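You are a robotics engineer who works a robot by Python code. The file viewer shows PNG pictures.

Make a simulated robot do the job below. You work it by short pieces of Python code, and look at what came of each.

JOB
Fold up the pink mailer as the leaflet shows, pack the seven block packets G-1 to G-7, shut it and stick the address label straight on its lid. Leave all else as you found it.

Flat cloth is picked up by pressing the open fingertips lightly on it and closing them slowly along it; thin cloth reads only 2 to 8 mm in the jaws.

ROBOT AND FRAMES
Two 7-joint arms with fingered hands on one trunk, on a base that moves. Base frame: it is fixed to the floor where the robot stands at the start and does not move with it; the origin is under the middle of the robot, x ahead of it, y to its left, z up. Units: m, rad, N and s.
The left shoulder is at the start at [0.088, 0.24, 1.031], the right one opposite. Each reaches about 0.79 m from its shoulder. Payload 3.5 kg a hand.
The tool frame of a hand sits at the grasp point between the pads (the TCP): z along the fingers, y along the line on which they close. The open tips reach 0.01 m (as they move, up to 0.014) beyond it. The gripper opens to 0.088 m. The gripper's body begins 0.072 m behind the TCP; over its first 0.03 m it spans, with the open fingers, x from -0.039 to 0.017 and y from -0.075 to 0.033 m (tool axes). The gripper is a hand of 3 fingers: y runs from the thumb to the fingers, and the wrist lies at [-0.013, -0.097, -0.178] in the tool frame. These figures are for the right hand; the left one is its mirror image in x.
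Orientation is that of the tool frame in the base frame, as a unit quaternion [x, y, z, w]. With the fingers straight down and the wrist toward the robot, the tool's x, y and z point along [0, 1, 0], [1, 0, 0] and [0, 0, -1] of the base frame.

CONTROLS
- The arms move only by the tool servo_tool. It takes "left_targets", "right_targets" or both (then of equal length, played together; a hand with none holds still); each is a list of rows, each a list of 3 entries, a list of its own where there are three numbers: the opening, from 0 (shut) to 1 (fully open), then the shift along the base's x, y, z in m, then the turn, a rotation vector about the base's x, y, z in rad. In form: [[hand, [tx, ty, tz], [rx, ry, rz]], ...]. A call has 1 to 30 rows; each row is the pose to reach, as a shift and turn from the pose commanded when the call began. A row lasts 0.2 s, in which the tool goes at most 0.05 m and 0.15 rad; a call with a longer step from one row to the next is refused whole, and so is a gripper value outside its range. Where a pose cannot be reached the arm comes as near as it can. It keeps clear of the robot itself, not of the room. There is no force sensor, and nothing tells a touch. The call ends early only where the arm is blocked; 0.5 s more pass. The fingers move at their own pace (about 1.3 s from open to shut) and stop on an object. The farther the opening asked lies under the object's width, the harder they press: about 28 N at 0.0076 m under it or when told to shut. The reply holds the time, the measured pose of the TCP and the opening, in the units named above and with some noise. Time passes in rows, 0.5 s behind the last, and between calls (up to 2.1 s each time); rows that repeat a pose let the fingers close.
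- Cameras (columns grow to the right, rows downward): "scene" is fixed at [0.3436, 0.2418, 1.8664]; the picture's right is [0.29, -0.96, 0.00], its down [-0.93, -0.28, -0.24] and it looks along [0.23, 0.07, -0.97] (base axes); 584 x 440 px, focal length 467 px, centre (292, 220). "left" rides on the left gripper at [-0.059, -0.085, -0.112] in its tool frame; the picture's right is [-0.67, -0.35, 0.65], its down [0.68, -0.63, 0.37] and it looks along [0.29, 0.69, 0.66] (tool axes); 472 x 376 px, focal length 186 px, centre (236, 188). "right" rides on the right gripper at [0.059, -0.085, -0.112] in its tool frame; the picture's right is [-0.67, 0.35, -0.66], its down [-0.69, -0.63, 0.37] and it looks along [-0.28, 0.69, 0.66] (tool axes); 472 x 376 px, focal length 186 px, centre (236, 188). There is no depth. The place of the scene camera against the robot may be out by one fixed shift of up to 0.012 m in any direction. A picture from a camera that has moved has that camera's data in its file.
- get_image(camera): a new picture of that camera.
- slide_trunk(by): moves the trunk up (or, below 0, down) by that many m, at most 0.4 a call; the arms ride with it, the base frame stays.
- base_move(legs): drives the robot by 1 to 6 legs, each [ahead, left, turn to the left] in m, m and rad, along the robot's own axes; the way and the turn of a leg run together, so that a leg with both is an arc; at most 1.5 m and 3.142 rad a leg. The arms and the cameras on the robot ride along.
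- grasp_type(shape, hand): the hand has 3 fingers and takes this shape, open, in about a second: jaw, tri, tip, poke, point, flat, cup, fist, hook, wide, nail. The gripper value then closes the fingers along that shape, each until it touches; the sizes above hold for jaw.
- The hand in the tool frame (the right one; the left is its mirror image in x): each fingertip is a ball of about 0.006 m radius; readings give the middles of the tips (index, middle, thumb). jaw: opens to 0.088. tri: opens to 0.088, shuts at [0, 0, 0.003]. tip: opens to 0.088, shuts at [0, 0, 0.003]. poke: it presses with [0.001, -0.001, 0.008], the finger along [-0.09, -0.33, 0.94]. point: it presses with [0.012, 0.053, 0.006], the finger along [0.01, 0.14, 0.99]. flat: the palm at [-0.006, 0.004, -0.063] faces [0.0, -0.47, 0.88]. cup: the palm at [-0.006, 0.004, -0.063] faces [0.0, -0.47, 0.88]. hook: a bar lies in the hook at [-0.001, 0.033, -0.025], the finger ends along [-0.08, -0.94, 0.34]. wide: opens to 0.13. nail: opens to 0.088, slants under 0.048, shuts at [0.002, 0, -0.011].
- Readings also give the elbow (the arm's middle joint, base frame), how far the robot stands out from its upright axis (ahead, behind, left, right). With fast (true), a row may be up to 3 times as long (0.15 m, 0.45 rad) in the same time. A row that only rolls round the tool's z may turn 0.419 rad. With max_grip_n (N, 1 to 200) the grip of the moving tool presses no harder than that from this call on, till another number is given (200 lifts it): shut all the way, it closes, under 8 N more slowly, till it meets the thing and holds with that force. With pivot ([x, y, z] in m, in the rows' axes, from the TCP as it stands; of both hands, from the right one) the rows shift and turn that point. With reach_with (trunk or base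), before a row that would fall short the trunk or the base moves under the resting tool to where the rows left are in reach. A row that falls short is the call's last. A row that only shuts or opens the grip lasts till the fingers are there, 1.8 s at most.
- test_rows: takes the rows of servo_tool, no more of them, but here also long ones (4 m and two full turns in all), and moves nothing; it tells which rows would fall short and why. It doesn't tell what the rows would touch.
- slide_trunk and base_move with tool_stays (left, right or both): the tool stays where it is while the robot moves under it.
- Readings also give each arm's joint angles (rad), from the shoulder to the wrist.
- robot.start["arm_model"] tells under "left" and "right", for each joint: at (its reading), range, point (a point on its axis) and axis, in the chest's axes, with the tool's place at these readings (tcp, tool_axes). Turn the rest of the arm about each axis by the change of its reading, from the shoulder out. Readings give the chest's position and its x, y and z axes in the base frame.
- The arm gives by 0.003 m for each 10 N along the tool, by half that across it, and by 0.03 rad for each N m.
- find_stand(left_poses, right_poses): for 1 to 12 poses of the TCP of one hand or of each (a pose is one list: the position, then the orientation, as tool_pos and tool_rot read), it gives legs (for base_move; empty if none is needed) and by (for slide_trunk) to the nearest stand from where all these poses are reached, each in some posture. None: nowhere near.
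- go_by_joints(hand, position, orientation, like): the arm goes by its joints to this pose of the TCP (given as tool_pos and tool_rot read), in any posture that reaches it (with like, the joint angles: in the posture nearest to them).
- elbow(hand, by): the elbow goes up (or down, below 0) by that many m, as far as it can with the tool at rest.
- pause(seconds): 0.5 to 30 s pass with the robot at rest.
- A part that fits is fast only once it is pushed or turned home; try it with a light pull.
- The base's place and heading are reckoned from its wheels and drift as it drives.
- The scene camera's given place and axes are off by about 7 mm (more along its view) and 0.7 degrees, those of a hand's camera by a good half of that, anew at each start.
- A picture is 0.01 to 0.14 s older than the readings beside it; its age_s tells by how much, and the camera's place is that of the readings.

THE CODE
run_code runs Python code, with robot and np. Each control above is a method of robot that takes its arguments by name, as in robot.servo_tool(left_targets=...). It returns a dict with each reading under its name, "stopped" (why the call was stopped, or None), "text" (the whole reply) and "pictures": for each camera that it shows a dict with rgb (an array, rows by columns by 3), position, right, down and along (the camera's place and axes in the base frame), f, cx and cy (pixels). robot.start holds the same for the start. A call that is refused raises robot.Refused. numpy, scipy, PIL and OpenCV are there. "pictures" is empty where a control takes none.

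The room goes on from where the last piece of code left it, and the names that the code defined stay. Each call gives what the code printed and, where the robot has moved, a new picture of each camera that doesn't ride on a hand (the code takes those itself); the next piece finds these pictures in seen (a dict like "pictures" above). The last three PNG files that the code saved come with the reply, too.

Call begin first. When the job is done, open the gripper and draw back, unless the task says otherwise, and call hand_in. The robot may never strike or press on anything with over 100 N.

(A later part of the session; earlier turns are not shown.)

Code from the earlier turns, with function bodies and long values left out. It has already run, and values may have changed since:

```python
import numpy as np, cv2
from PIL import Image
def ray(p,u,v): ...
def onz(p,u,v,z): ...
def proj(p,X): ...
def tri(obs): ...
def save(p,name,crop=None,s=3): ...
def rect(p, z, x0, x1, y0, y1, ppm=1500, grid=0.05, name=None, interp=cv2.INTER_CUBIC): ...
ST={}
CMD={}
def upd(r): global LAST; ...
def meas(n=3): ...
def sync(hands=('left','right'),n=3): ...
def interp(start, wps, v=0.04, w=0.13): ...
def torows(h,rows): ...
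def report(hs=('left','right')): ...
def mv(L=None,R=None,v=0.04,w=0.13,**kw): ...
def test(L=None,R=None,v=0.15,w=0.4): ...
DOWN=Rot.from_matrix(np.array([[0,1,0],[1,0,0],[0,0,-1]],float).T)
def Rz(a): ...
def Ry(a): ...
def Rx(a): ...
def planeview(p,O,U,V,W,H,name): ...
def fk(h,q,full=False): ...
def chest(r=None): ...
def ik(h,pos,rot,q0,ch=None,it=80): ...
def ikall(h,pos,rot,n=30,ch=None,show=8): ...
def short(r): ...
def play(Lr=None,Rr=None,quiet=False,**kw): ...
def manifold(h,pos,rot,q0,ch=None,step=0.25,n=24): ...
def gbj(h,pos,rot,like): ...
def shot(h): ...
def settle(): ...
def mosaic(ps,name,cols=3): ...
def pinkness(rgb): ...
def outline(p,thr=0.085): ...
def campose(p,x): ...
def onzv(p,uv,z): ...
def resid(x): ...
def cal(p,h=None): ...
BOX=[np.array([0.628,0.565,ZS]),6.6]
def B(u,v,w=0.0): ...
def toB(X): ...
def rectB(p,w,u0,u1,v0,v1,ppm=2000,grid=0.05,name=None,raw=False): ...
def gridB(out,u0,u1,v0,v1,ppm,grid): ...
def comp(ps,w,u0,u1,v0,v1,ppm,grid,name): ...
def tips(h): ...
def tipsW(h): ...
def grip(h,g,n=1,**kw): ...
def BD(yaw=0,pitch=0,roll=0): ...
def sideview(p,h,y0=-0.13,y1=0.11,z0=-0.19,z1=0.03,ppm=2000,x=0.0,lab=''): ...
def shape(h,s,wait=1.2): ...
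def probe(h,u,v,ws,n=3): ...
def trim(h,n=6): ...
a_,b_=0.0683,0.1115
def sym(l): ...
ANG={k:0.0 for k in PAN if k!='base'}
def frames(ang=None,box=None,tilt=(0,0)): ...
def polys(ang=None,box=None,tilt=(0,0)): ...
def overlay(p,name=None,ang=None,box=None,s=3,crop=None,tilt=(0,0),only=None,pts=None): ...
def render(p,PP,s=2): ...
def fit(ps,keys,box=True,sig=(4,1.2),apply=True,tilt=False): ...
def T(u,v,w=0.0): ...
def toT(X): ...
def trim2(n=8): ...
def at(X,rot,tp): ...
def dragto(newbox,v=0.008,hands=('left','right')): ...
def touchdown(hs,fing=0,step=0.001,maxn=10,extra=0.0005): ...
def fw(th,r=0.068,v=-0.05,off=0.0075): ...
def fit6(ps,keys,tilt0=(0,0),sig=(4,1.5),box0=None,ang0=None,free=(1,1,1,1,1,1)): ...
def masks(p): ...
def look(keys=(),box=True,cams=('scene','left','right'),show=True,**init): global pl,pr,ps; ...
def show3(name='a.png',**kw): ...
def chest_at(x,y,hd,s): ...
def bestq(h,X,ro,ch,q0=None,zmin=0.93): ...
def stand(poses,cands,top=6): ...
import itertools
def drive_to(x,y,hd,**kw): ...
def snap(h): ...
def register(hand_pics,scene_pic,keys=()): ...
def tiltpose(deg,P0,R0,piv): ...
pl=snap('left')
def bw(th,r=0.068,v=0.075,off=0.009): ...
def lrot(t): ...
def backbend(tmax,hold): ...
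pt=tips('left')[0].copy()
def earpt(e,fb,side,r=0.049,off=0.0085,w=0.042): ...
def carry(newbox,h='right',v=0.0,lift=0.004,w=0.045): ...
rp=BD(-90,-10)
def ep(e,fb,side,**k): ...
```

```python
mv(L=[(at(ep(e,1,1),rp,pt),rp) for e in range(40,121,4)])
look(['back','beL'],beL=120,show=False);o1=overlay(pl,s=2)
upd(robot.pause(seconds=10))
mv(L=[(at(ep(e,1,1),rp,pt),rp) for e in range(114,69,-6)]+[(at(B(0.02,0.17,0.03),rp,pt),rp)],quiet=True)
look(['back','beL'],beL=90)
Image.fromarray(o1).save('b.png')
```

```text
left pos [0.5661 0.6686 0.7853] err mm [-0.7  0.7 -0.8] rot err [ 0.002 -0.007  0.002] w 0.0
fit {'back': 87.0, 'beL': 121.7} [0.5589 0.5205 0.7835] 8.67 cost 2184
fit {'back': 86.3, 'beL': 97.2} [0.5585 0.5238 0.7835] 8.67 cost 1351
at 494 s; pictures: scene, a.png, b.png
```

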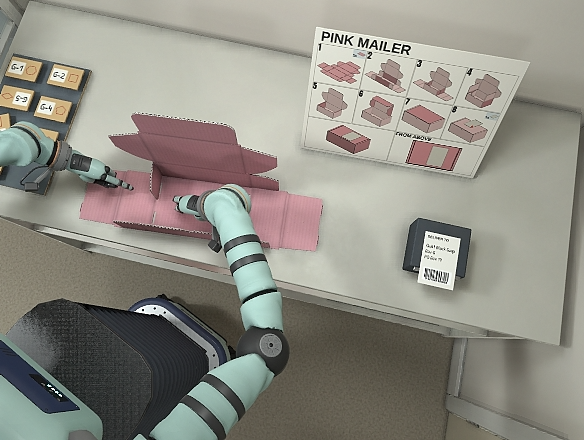

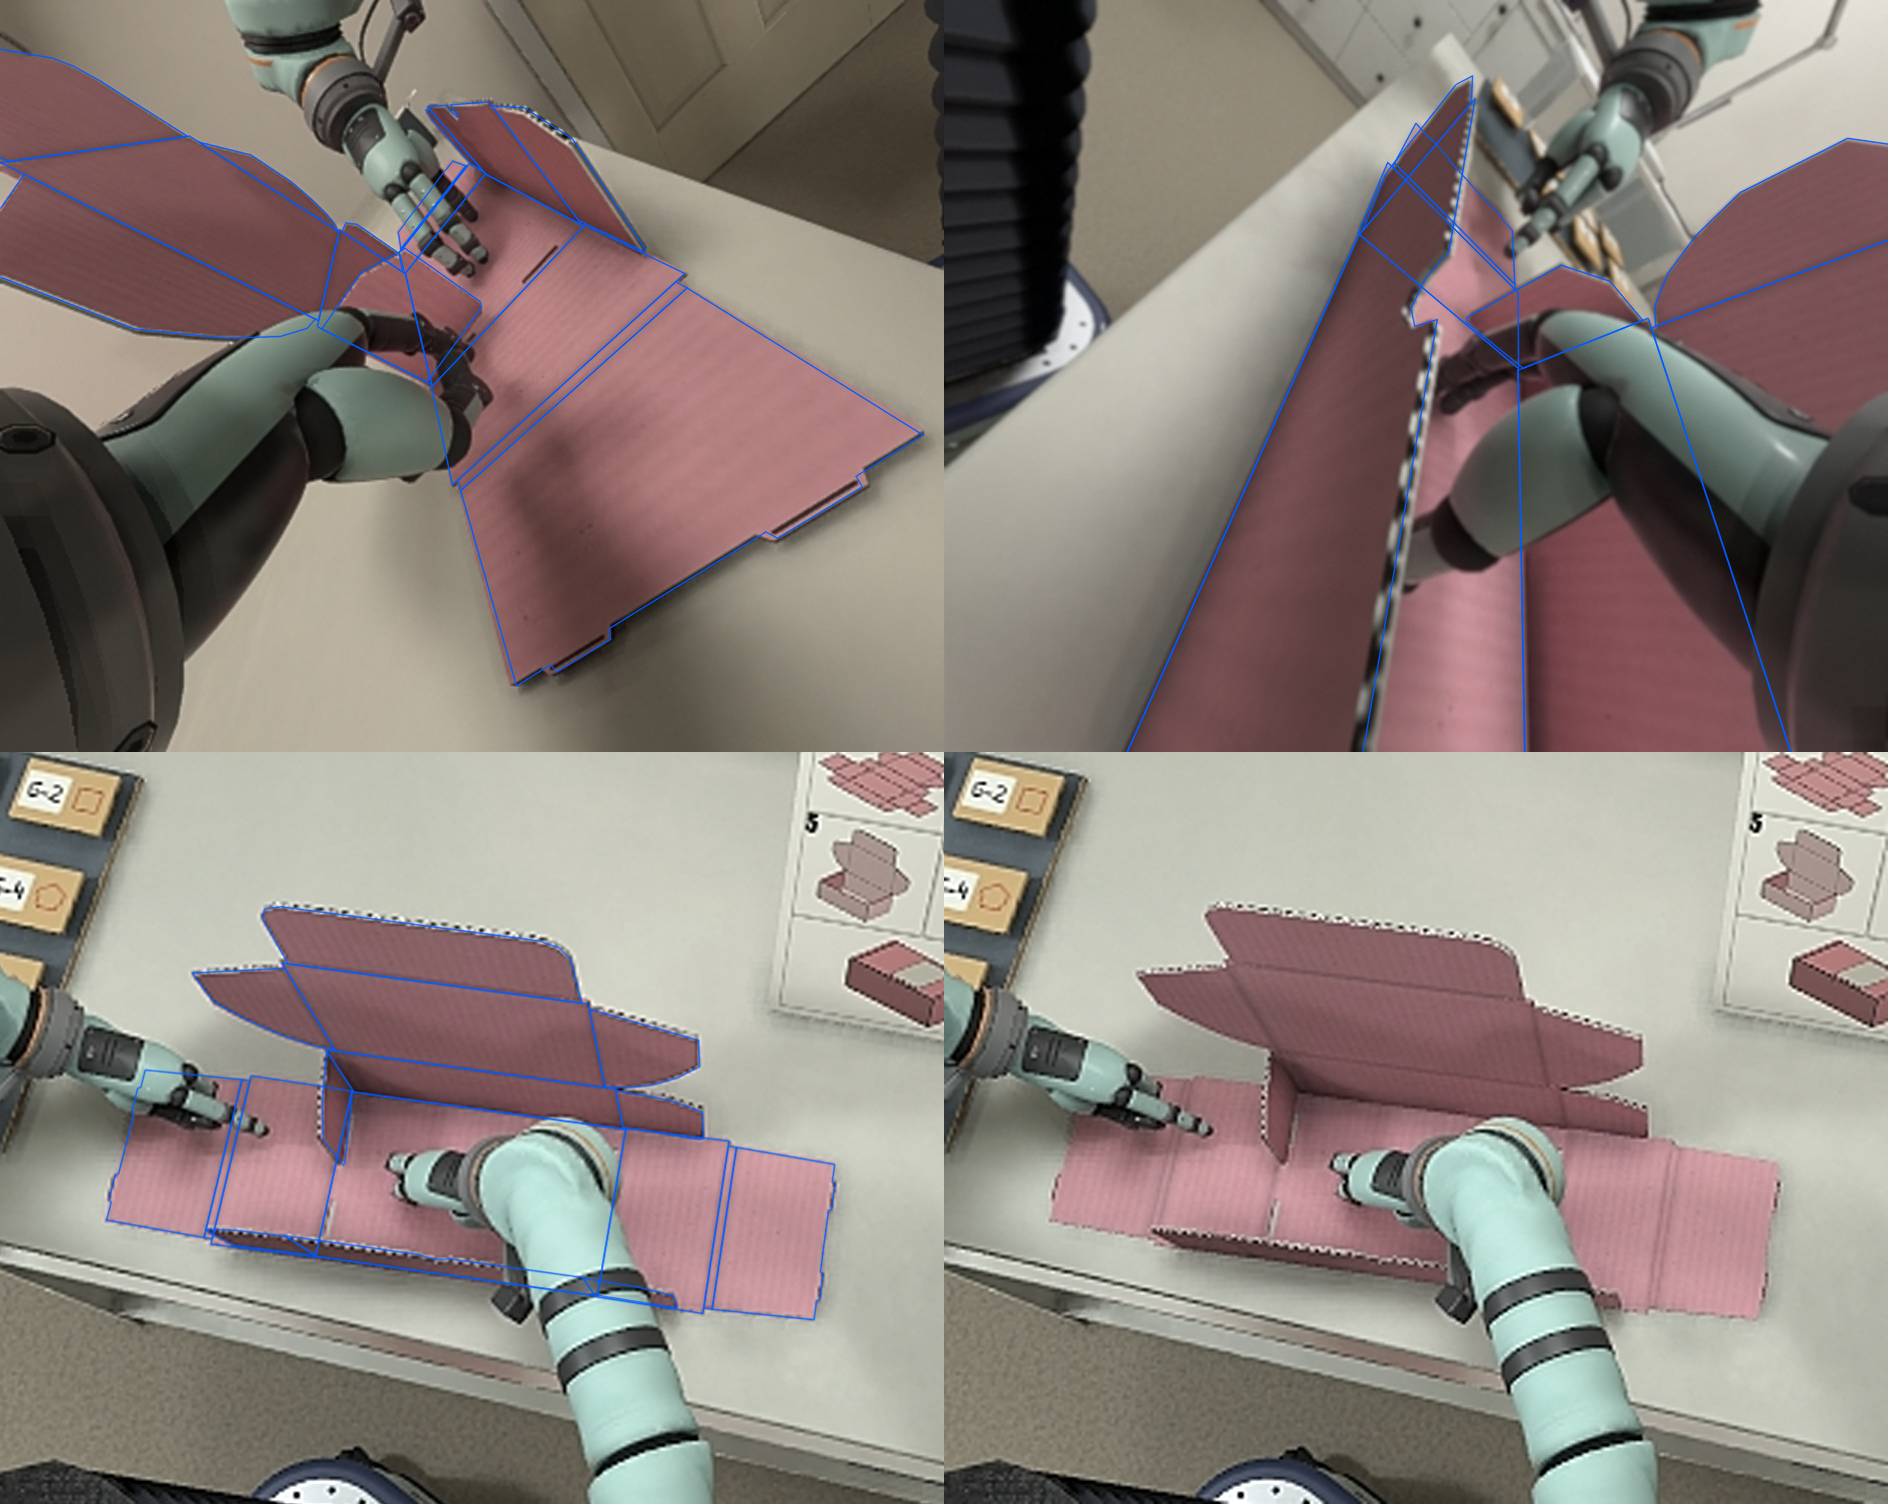

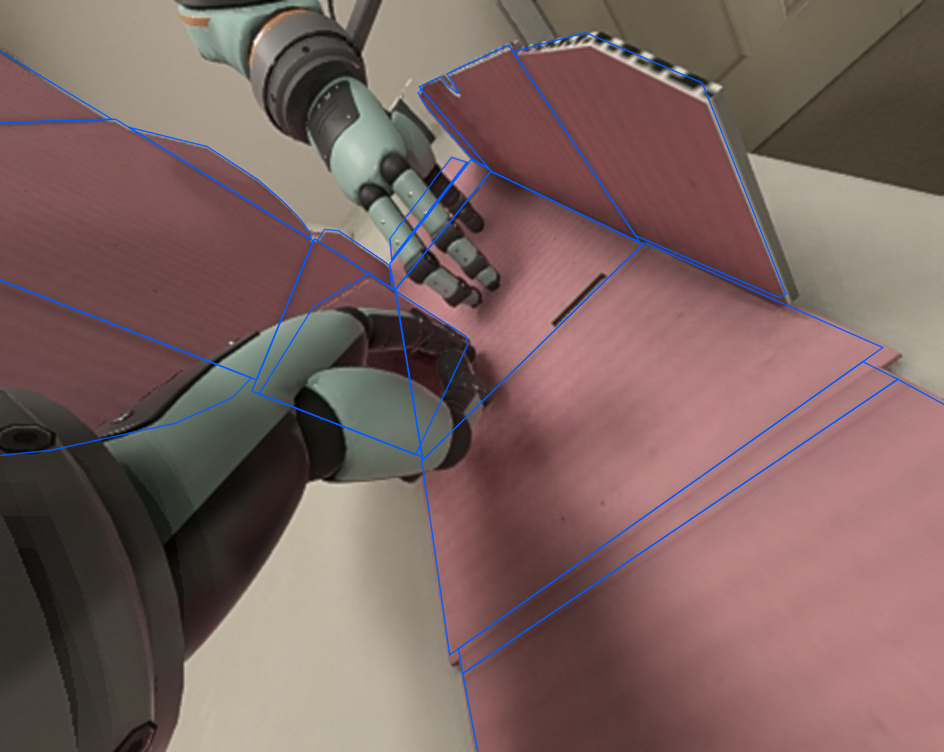

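```python
mv(L=[(at(B(0.0,0.215,0.04),rp,pt),rp),(at(B(-0.09,0.215,0.04),rp,pt),rp),(at(ep(-12,-1,1),rp,pt),rp,None,3)],quiet=True);print(LAST['left_elbow'])
mv(L=[(at(ep(e,-1,1),rp,pt),rp) for e in range(-4,41,4)])
look(['front','feL'],feL=36,show=False)
assert abs(ANG['feL']-40)<12
mv(L=[(at(ep(e,-1,1),rp,pt),rp) for e in list(range(44,115,4))+[115]])
look(['front','feL'],feL=115,show=False)
upd(robot.pause(seconds=10))
mv(L=[(at(ep(e,-1,1),rp,pt),rp) for e in range(110,69,-6)]+[(at(B(-0.01,0.17,0.05),rp,pt),rp)],quiet=True)
look(['back','front','beL','feL'],feL=90)
```

```text
[0.3154, 1.0993, 1.0004]
left pos [0.498  0.7246 0.7857] err mm [-0.4  0.8 -0.4] rot err [ 0.    -0.007  0.   ] w 0.0804
fit {'front': 89.7, 'feL': 40.7} [0.5583 0.5244 0.7835] 8.39 cost 1572
left pos [0.5299 0.669  0.7849] err mm [-1.7  0.8 -1.2] rot err [ 0.002 -0.007  0.002] w 0.0001
fit {'front': 87.9, 'feL': 121.3} [0.5584 0.5241 0.7835] 8.51 cost 2161
fit {'back': 86.3, 'front': 87.7, 'beL': 96.8, 'feL': 90.7} [0.5584 0.5231 0.7835] 8.56 cost 1751
at 517 s; pictures: scene, a.png
```

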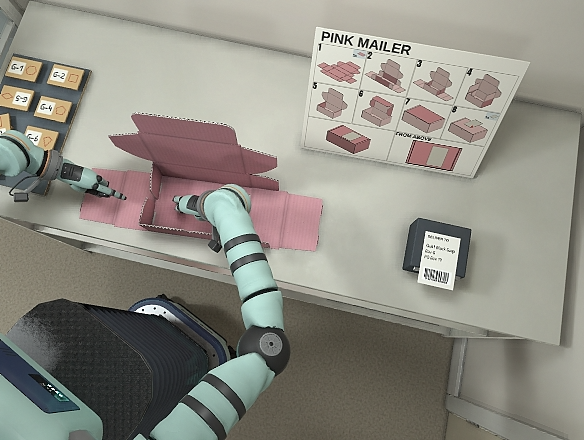

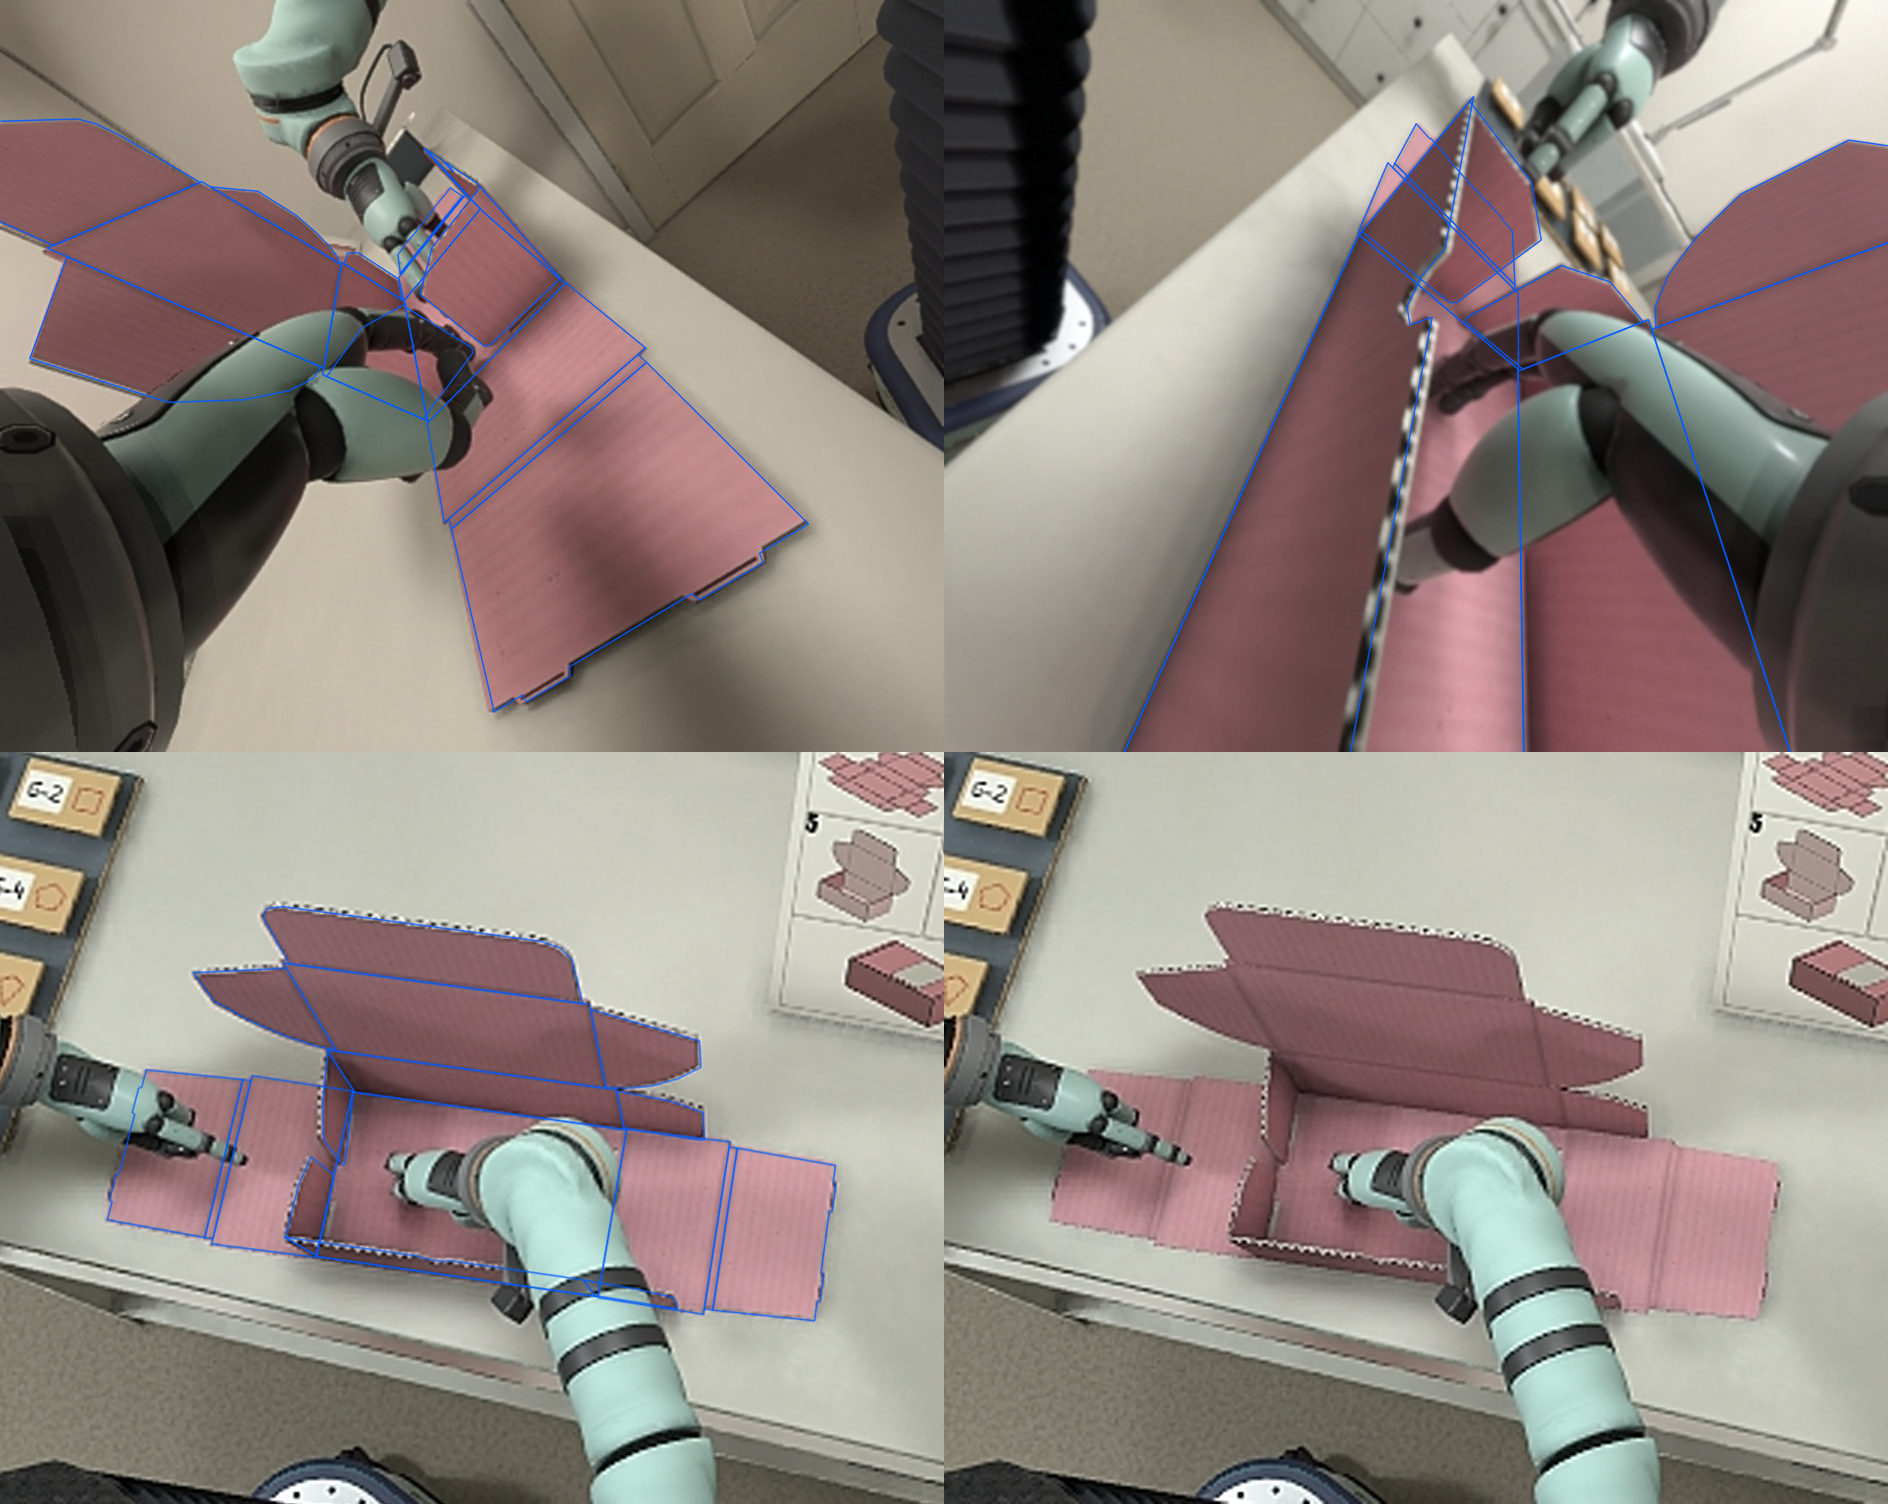

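```python
mv(L=[(at(B(-0.02,0.26,0.16),BD(-70,-5),pt),BD(-70,-5))],R=[(CMD['right'][0]+[0,0,0.02],None,None,3),(B(-0.018,0.0,0.11),),(B(-0.05,0.0,0.14),BD(20),0.4)],quiet=True)
carry([T(0.135,0.0),-9.0])
mv(R=[(B(-0.10,-0.16,0.18),BD(35))],quiet=True)
look(['back','front','beL','feL'])
print(toT(BOX[0]))
rq=BD(90,-10);pr_=pt*[-1,1,1]
poses=[('right',at(ep(-10,1,-1),rq,pr_),rq),('right',at(ep(-10,-1,-1),rq,pr_),rq),('left',B(-0.018,0,0.005),BD(-75)),('left',B(-0.068,0,0.045),BD(0)),('right',B(0,-0.25,0.01),BD(90,-25)),('right',B(0,-0.1,0.03),BD(90,0)),('right',B(0,-0.16,0.12),BD(90,-30))]
o=stand(poses,list(itertools.product([0.03,0.07,0.11],[0.36,0.44,0.52],[5,15,25],[0.1])),8)
```

```text
right pos [0.4988 0.56   0.8329] err mm [-0.3 -0.   0.4] rot err [-0.001  0.002  0.004] w 0.0
fit {'back': 86.4, 'front': 78.4, 'beL': 95.3, 'feL': -2.9} [0.5678 0.5689 0.7835] 5.69 cost 1581
[0.13470216 0.02003186 0.        ]
0.58 (0.11, 0.36, 25, 0.1) [0.8  0.58 0.8  0.64 0.72 0.8  0.72]
0.57 (0.07, 0.36, 25, 0.1) [0.61 0.71 0.57 0.8  0.68 0.8  0.8 ]
0.56 (0.11, 0.44, 15, 0.1) [0.67 0.68 0.8  0.56 0.58 0.8  0.69]
0.55 (0.11, 0.44, 25, 0.1) [0.8  0.57 0.79 0.71 0.55 0.75 0.66]
0.5 (0.07, 0.44, 25, 0.1) [0.63 0.7  0.59 0.8  0.5  0.8  0.61]
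0.49 (0.11, 0.36, 15, 0.1) [0.62 0.71 0.8  0.49 0.72 0.8  0.8 ]
0.42 (0.11, 0.52, 15, 0.1) [0.64 0.72 0.79 0.71 0.42 0.8  0.49]
0.41 (0.11, 0.52, 25, 0.1) [0.75 0.64 0.63 0.6  0.41 0.68 0.47]
at 532 s; pictures: scene, a.png
```

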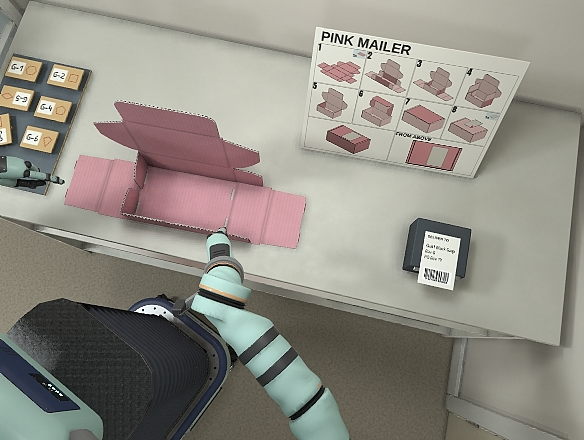

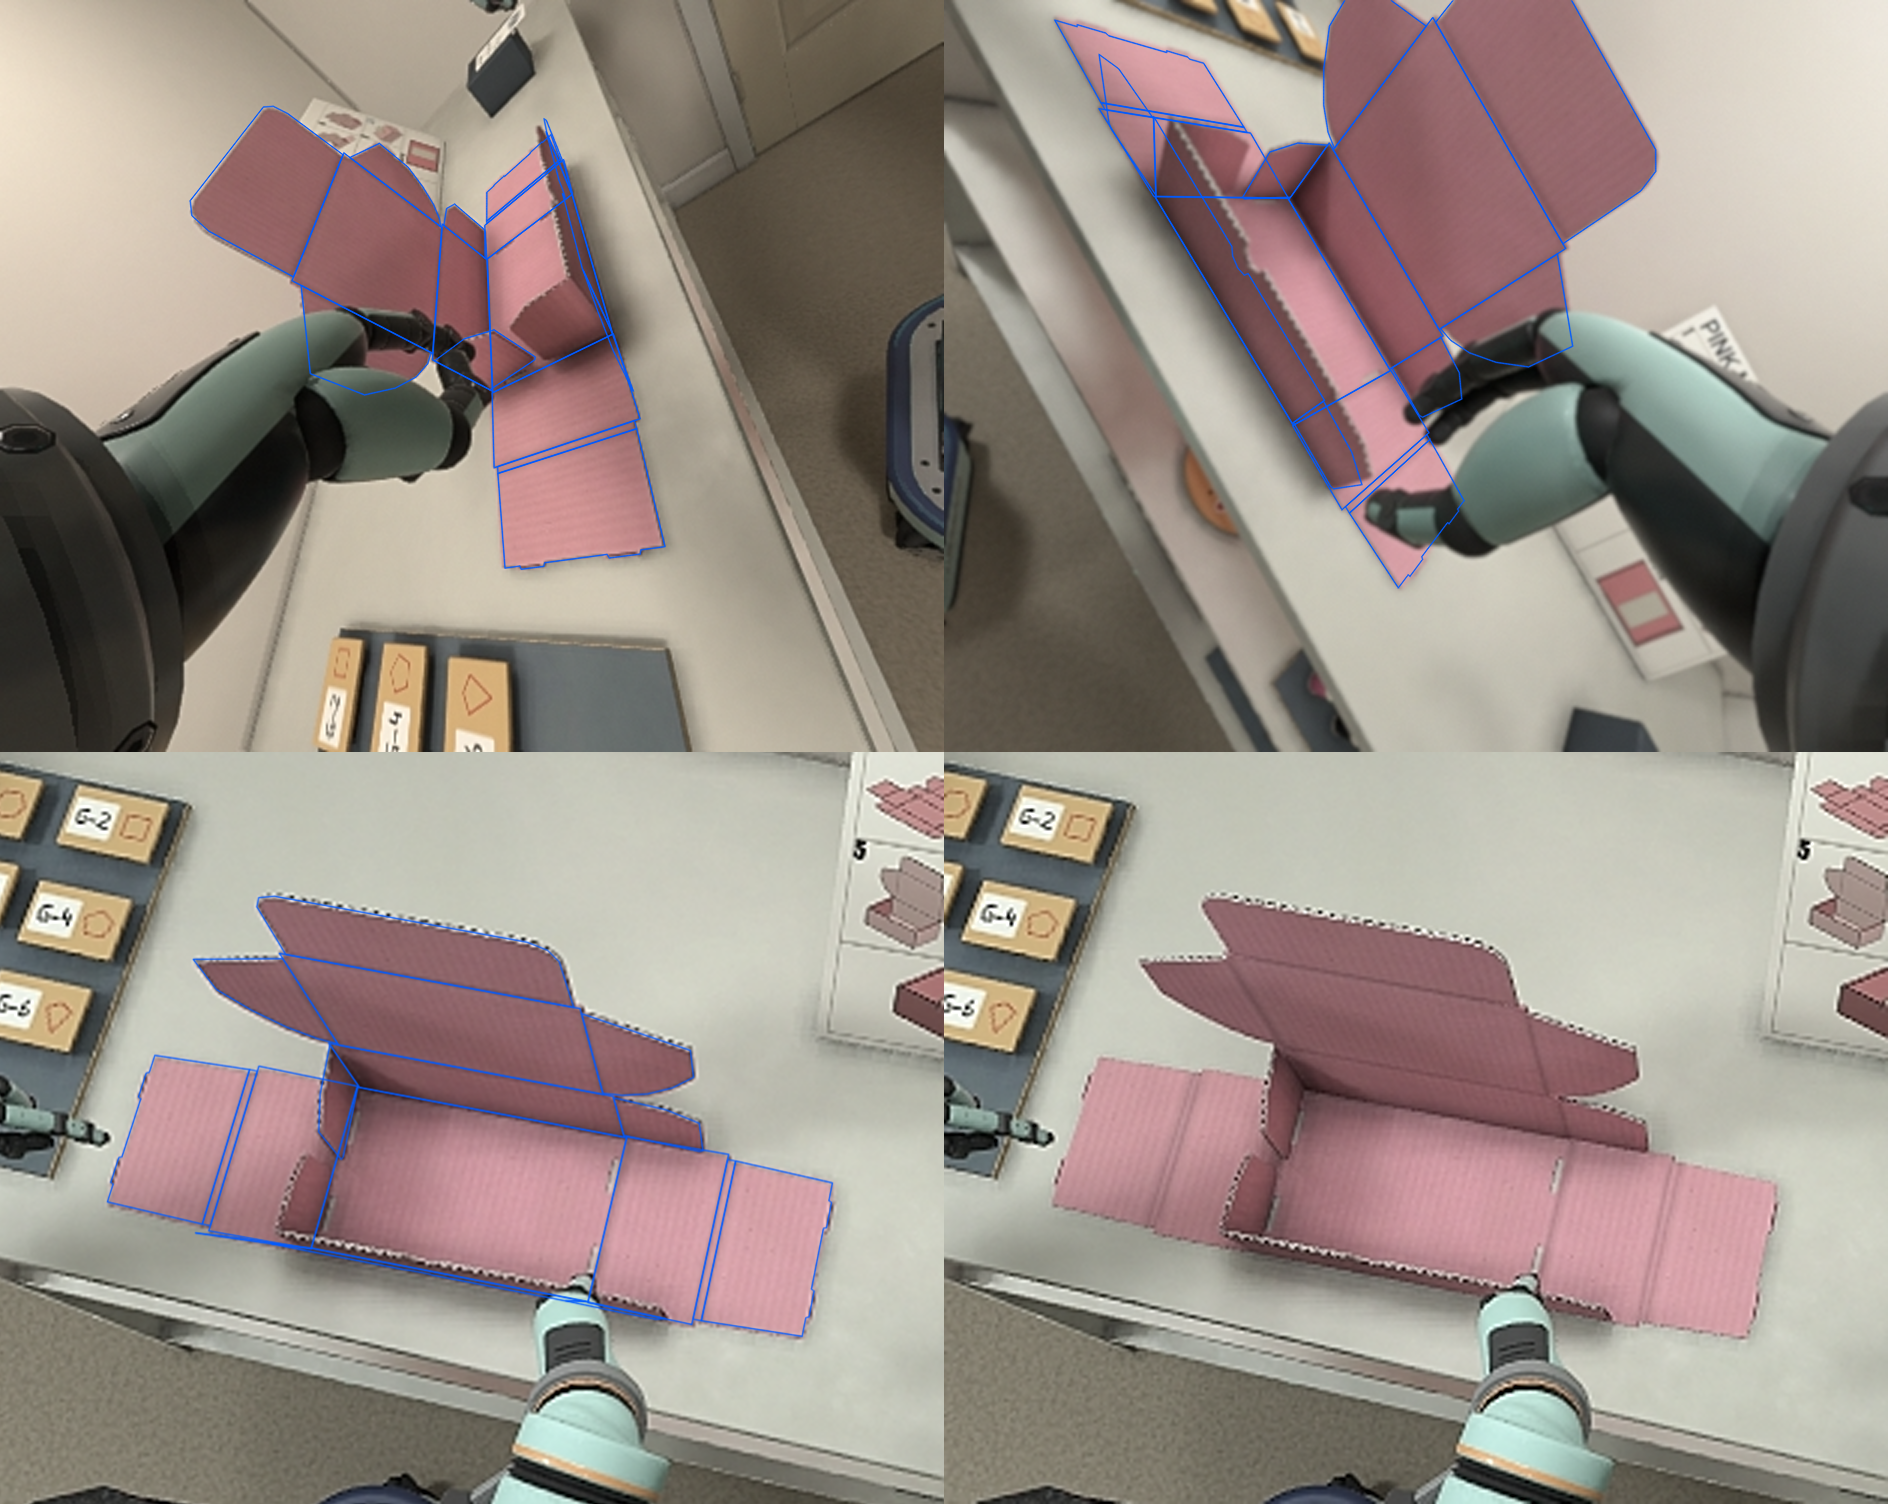

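```python
ANG.update(front=88,feL=91,beL=96)
def relpose(fwd,left,z,yaw,pitch=0):
    x,y,hd=LAST['robot x, y, heading'];hd=np.degrees(hd)
    return (np.array([x,y,z])+Rz(hd).apply([fwd,left,0]),Rz(hd+yaw)*Ry(pitch)*DOWN)
def tuck(z=1.0): mv(L=[relpose(0.36,0.24,z,-35)],R=[relpose(0.36,-0.24,z,35)],quiet=True)
tuck()
drive_to(0.09,0.38,24)
shape('left','jaw',0);shape('right','point',1.0)
mv(L=[(B(-0.10,0.14,0.18),BD(-35,5),0.8)],R=[(B(-0.04,-0.27,0.15),BD(70,-5))]);trim2()
register([snap('left'),snap('right')],snap('scene'))
look(['back','front','beL','feL']);print(LAST['left_elbow'],LAST['right_elbow'],tips('right'))
```

```text
base None [] [0.0952, 0.3856, 0.417]
STOPPED: None ['left hand out of reach, approached as far as the arm can: row 4 (row 4: joint 1, 2 at its end (1 is at the shoulder); short by 0.004 m and 0.0 rad)'] (rows from 0 of 4)
left pos [0.4514 0.7002 0.9649] err mm [ 0.  0. -0.] rot err [-0. -0.  0.] w 0.0724
right pos [0.5569 0.2973 0.9335] err mm [0. 0. 0.] rot err [-0.  0. -0.] w 0.0
Traceback (most recent call last):
  File "code61", line 10, in <module>
    mv(L=[(B(-0.10,0.14,0.18),BD(-35,5),0.8)],R=[(B(-0.04,-0.27,0.15),BD(70,-5))]);trim2()
    ~~^^^^^^^^^^^^^^^^^^^^^^^^^^^^^^^^^^^^^^^^^^^^^^^^^^^^^^^^^^^^^^^^^^^^^^^^^^^^
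  File "code6", line 64, in mv
    return play(interp(CMD['left'],L,v,w) if L else None, interp(CMD['right'],R,v,w) if R else None,**kw)
  File "code10", line 52, in play
    raise RuntimeError('move fell short')
RuntimeError: move fell short
at 549 s; pictures: scene
```

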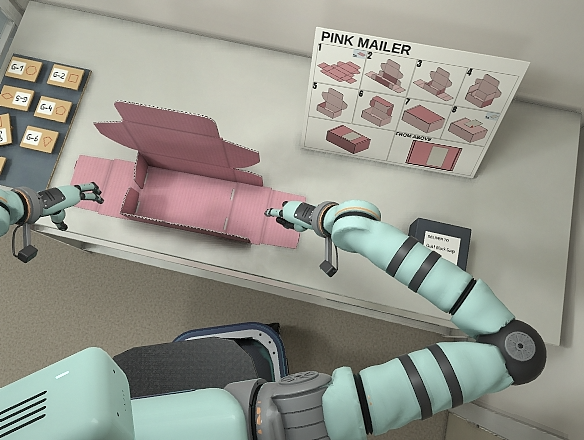

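```python
print(LAST['left_joint angles'],LAST['left_elbow'],LAST['right_joint angles'],LAST['right_elbow'])
s,q,el=bestq('left',B(-0.10,0.14,0.18),BD(-35,5),chest());print(s,np.round(q,2),el)
s,q2,el=bestq('left',B(-0.018,0,0.005),BD(-75),chest());print(s,np.round(q2,2),el)
```

```text
[-1.134, 2.553, 1.183, 1.946, 1.957, -0.635, 0.283] [0.1522, 0.8701, 1.2696] [0.255, 1.649, -0.307, 2.283, 1.826, -0.742, -0.009] [0.4096, -0.0659, 1.1635]
0.611027314120007 [ 0.76  0.58 -0.22  2.05  1.82 -2.23  0.76] [0.18583756 0.82580431 0.96189993]
0.7517833019059901 [ 1.09  0.47 -1.05  1.3   1.83 -1.18 -0.5 ] [0.2714368  0.78698803 1.00478469]
at 549 s; pictures: none, as the robot has not moved
```

```python
def elb(h,z):
    by=z-LAST[h+'_elbow'][2]
    if abs(by)>0.015:
        r=upd(robot.elbow(hand=h,by=float(np.clip(by,-0.3,0.3))));print(h,'elbow',r[h+'_elbow'],r[h+'_joint angles'],r['stopped'],short(r))
elb('left',1.03);elb('right',1.04)
trim2()
register([snap('left'),snap('right')],snap('scene'))
look(['back','front','beL','feL']);print(tips('right'))
```

```text
left elbow [0.1522, 0.8701, 1.2696] [-1.134, 2.553, 1.183, 1.946, 1.957, -0.635, 0.283] None ['left hand out of reach, approached as far as the arm can: row 1']
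right elbow [0.3906, -0.0533, 1.0397] [0.136, 1.199, 0.026, 2.269, 1.806, -1.3, 0.141] None []
left trim [-0.1 -0.  -0. ] [ 0. -0.  0.]
right trim [-0.2 -0.2 -0.2] [-0.004   0.0004  0.002 ]
fit {} [0.5707 0.5656 0.7835] 5.4 cost 1031
fit {} [0.5664 0.5672 0.7835] 5.77 cost 756
shift mm [ 4.3 -1.6  0. ] deg -0.37
fit {'back': 86.0, 'front': 97.8, 'beL': 100.1, 'feL': 59.5} [0.5702 0.5656 0.7835] 5.41 cost 1761
[[ 0.012   0.0522  0.0002]
 [-0.0081 -0.006  -0.0477]
 [ 0.015   0.026  -0.0231]]
at 555 s; pictures: scene, a.png
```

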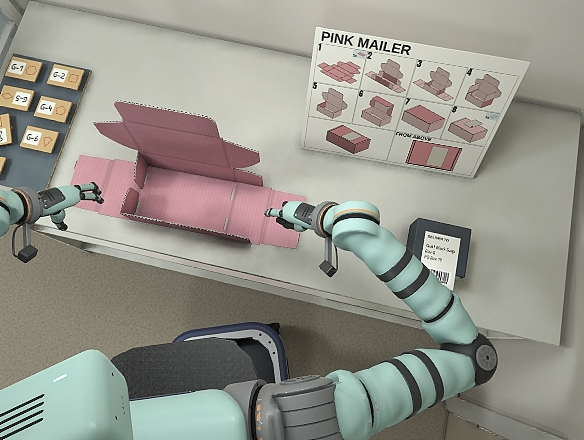

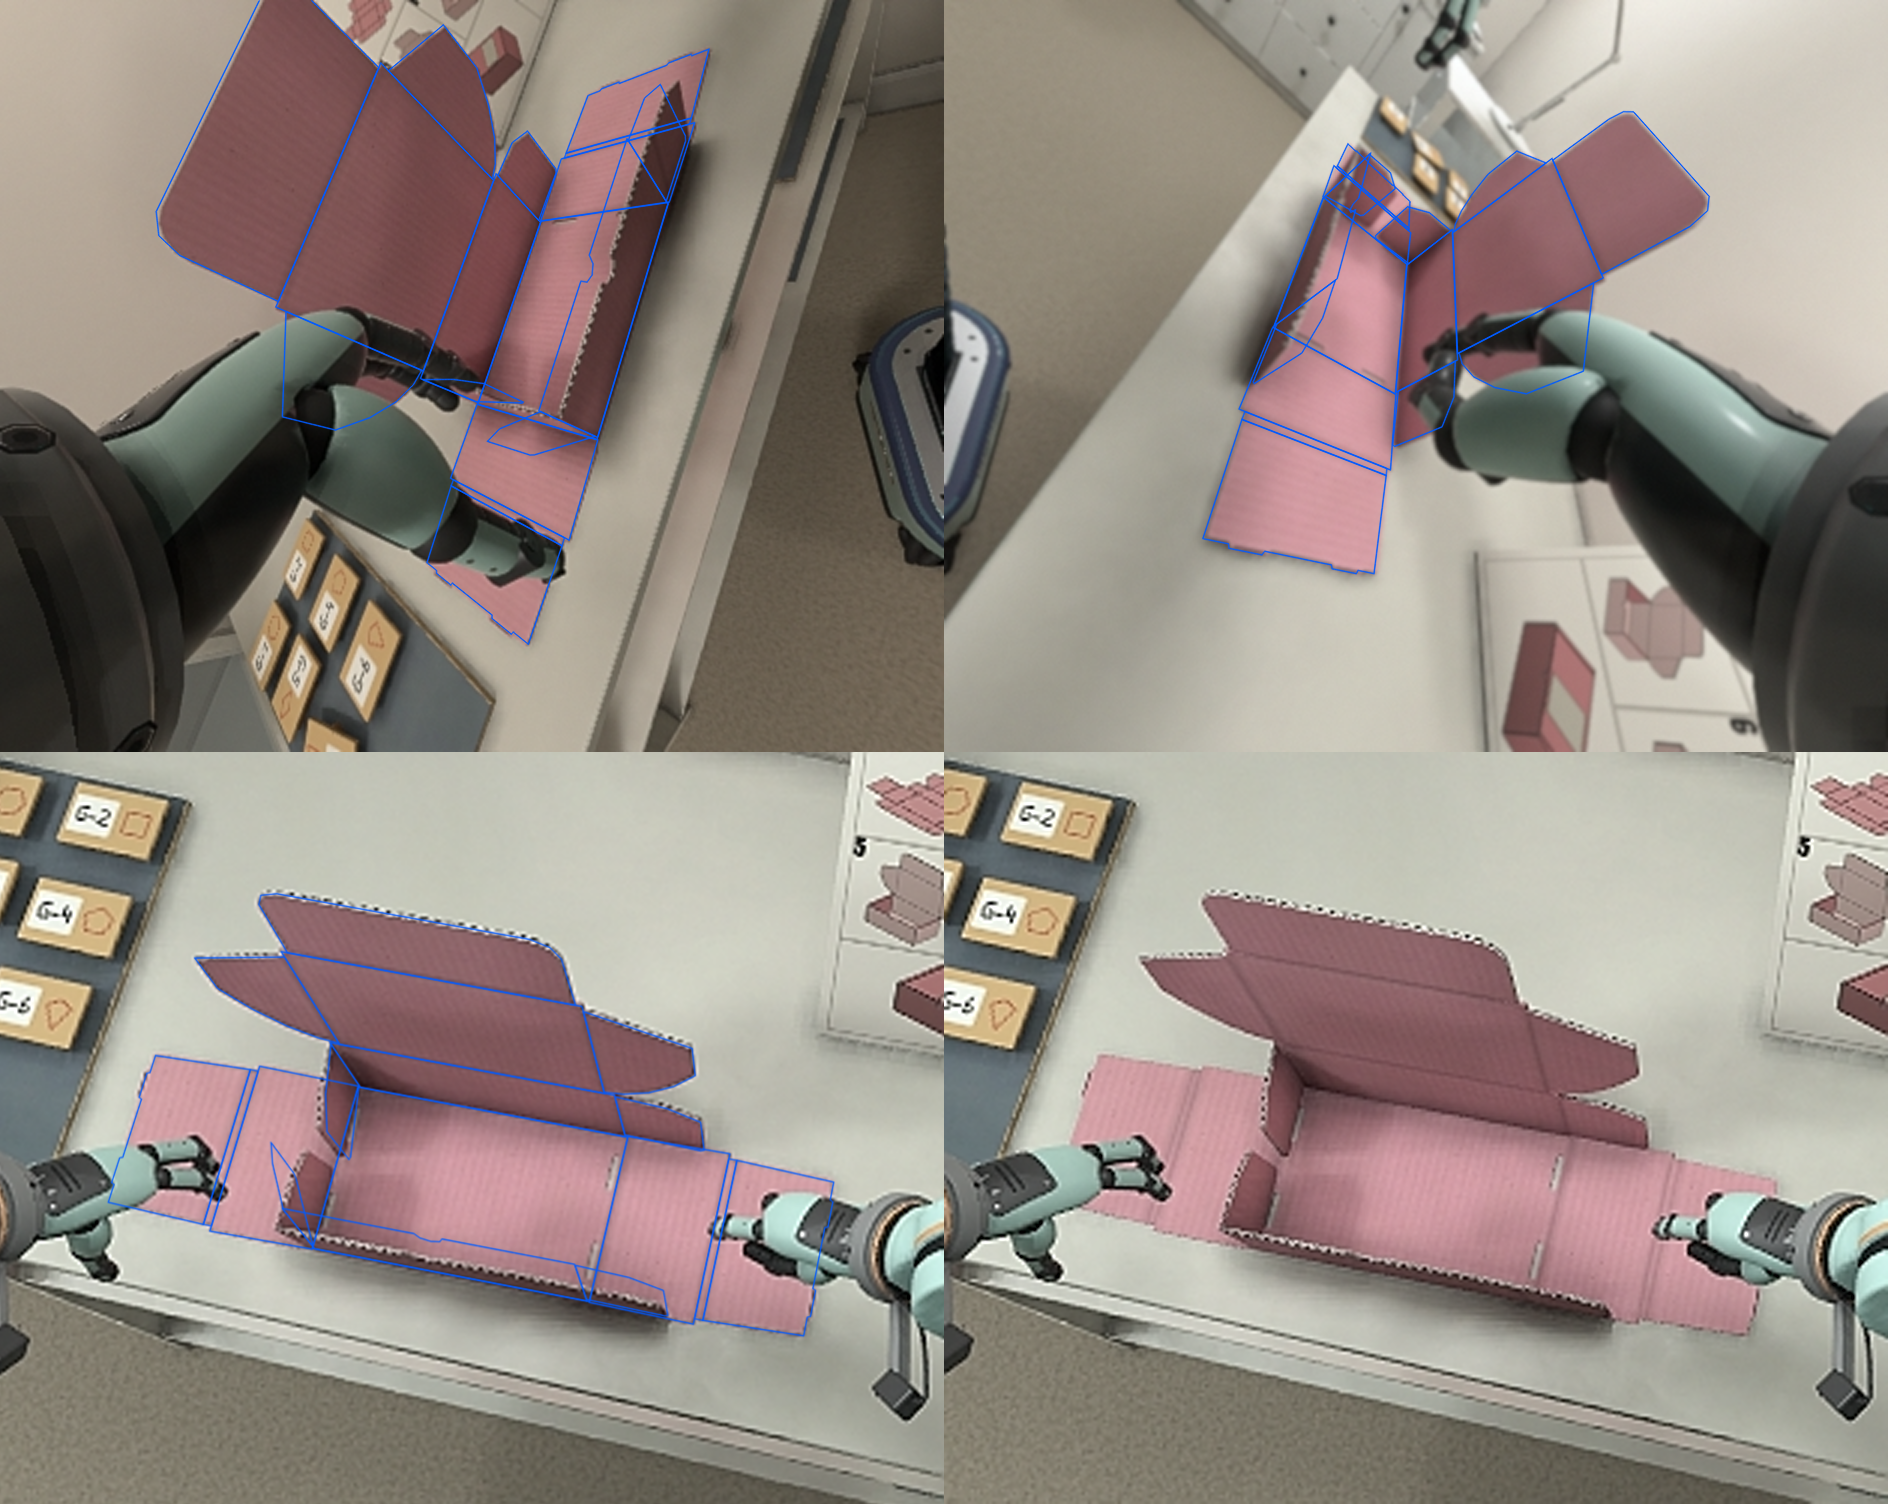

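```python
ANG.update(front=88,feL=91,beL=96)
mv(L=[relpose(0.38,0.27,1.02,-40)]);print(LAST['left_joint angles'])
elb('left',1.02)
```

```text
left pos [0.3338 0.7853 1.0182] err mm [ 0.5 -1.1 -1.8] rot err [-0.    -0.    -0.003] w 0.0729
[-0.757, 1.941, 0.902, 2.283, 1.96, -0.812, 0.333]
left elbow [-0.0268, 0.8985, 1.2573] [-0.757, 1.941, 0.902, 2.283, 1.96, -0.813, 0.335] None ['left hand out of reach, approached as far as the arm can: row 1']
at 557 s; pictures: scene
```

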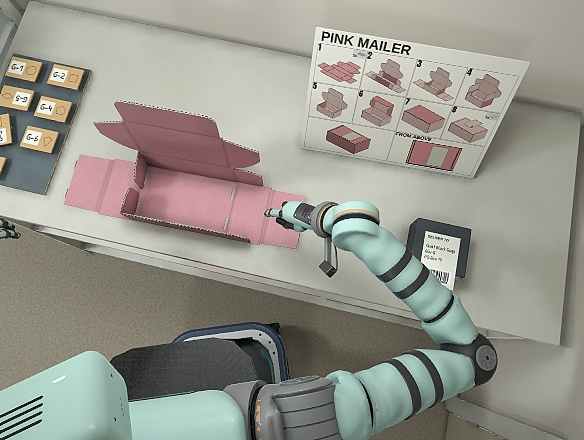

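```python
def preview(h,q1):
    q0=np.array(LAST[h+'_joint angles']);c,C=chest();P=[];E=[]
    for t in np.linspace(0,1,7):
        p,T_,pts,ax=fk(h,q0+(np.array(q1)-q0)*t,True);P.append(C@p+c);E.append(C@pts[3]+c)
    print('tcp',np.round(P,2).tolist());print('elbow',np.round(E,2).tolist())
X,ro=relpose(0.40,0.27,1.03,-35)
q,e,el=ik('left',X,ro,[0.9,0.9,-0.5,2.2,1.7,-1.9,0.9]);print(np.round(q,2),e,el);preview('left',q)
gbj('left',X,ro,q)
```

```text
[ 0.44  1.28  0.08  2.29  1.95 -1.68  0.77] 0.0002566119370458741 [0.01785397 0.91778487 1.08084607]
tcp [[0.33, 0.78, 1.02], [0.32, 0.81, 1.03], [0.31, 0.83, 1.03], [0.31, 0.83, 1.03], [0.32, 0.83, 1.03], [0.33, 0.81, 1.03], [0.35, 0.79, 1.03]]
elbow [[-0.03, 0.89, 1.26], [-0.05, 0.89, 1.24], [-0.07, 0.9, 1.21], [-0.07, 0.9, 1.17], [-0.05, 0.91, 1.14], [-0.02, 0.91, 1.1], [0.02, 0.92, 1.08]]
left pos [0.3515 0.7958 1.03  ] err mm [0.  1.3 0. ] rot err [0.    0.003 0.001] w 0.0729
[0.447, 1.319, 0.073, 2.307, 1.958, -1.655, 0.777] [0.0146, 0.9229, 1.09]
at 559 s; pictures: scene
```

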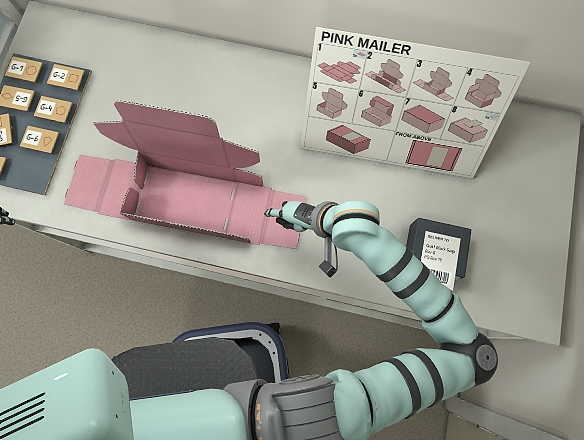

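```python
def report(hs=('left','right')):
    for h in hs:
        print(h,'err mm',np.round((ST[h][0]-CMD[h][0])*1000,1),'rot',np.round((ST[h][1]*CMD[h][1].inv()).as_rotvec(),3),'w',ST[h][2],'q',np.round(LAST[h+'_joint angles'],1),'el',np.round(LAST[h+'_elbow'],2))
elb('left',0.98)
mv(L=[(B(-0.05,0.08,0.15),BD(-50)),(B(-0.018,-0.005,0.12),BD(-75)),(B(-0.018,-0.005,0.03),)],R=[(at(B(0.09,-0.215,0.06),rq,pr_),rq)])
trim2(6);pr_=tips('right')[0].copy()
mv(L=[(B(-0.018,-0.005,0.03),BD(-75)),(B(-0.018,-0.005,0.002),None,None,5)])
mv(R=[(at(ep(-12,1,-1),rq,pr_),rq,None,3)])
mv(R=[(at(ep(e,1,-1),rq,pr_),rq) for e in range(-4,41,4)])
look(['back','beR'],beR=36)
```

```text
left elbow [0.0879, 0.8768, 0.9823] [0.541, 0.838, 0.251, 2.314, 2.159, -2.391, 1.075] None []
left err mm [ 0.3 -2.1 -0.2] rot [ 0.004 -0.001 -0.004] w 0.0729 q [ 0.9  0.2 -0.5  1.3  1.6 -1.7 -0.4] el [0.26 0.73 0.94]
right err mm [-2.  -0.7 -0.4] rot [-0.     0.005  0.002] w 0.0 q [ 0.6  0.9 -0.2  1.3  2.1 -1.6 -0.7] el [0.46 0.06 0.99]
left trim [ 0.4 -2.   0. ] [ 0.0056  0.0007 -0.0031]
right trim [-1.8 -0.7 -0.6] [-0.0004  0.0052  0.0016]
left err mm [ 0.3 -0.3  6.3] rot [-0.007 -0.007  0.008] w 0.0718 q [ 0.9  0.2 -0.6  1.3  1.6 -1.6 -0.4] el [0.25 0.73 0.95]
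right err mm [-0.2  0.1  0.6] rot [-0.002 -0.005  0.005] w 0.0 q [ 0.6  0.7 -0.3  1.3  2.  -1.5 -0.8] el [0.47 0.1  0.96]
right err mm [0.1 0.2 1.4] rot [-0.004 -0.007  0.001] w 0.0805 q [ 0.5  0.8 -0.3  1.5  1.9 -1.4 -0.7] el [0.44 0.07 0.95]
fit {'back': 88.0, 'beR': 37.3} [0.5684 0.5668 0.7835] 5.78 cost 1842
at 573 s; pictures: scene, a.png
```

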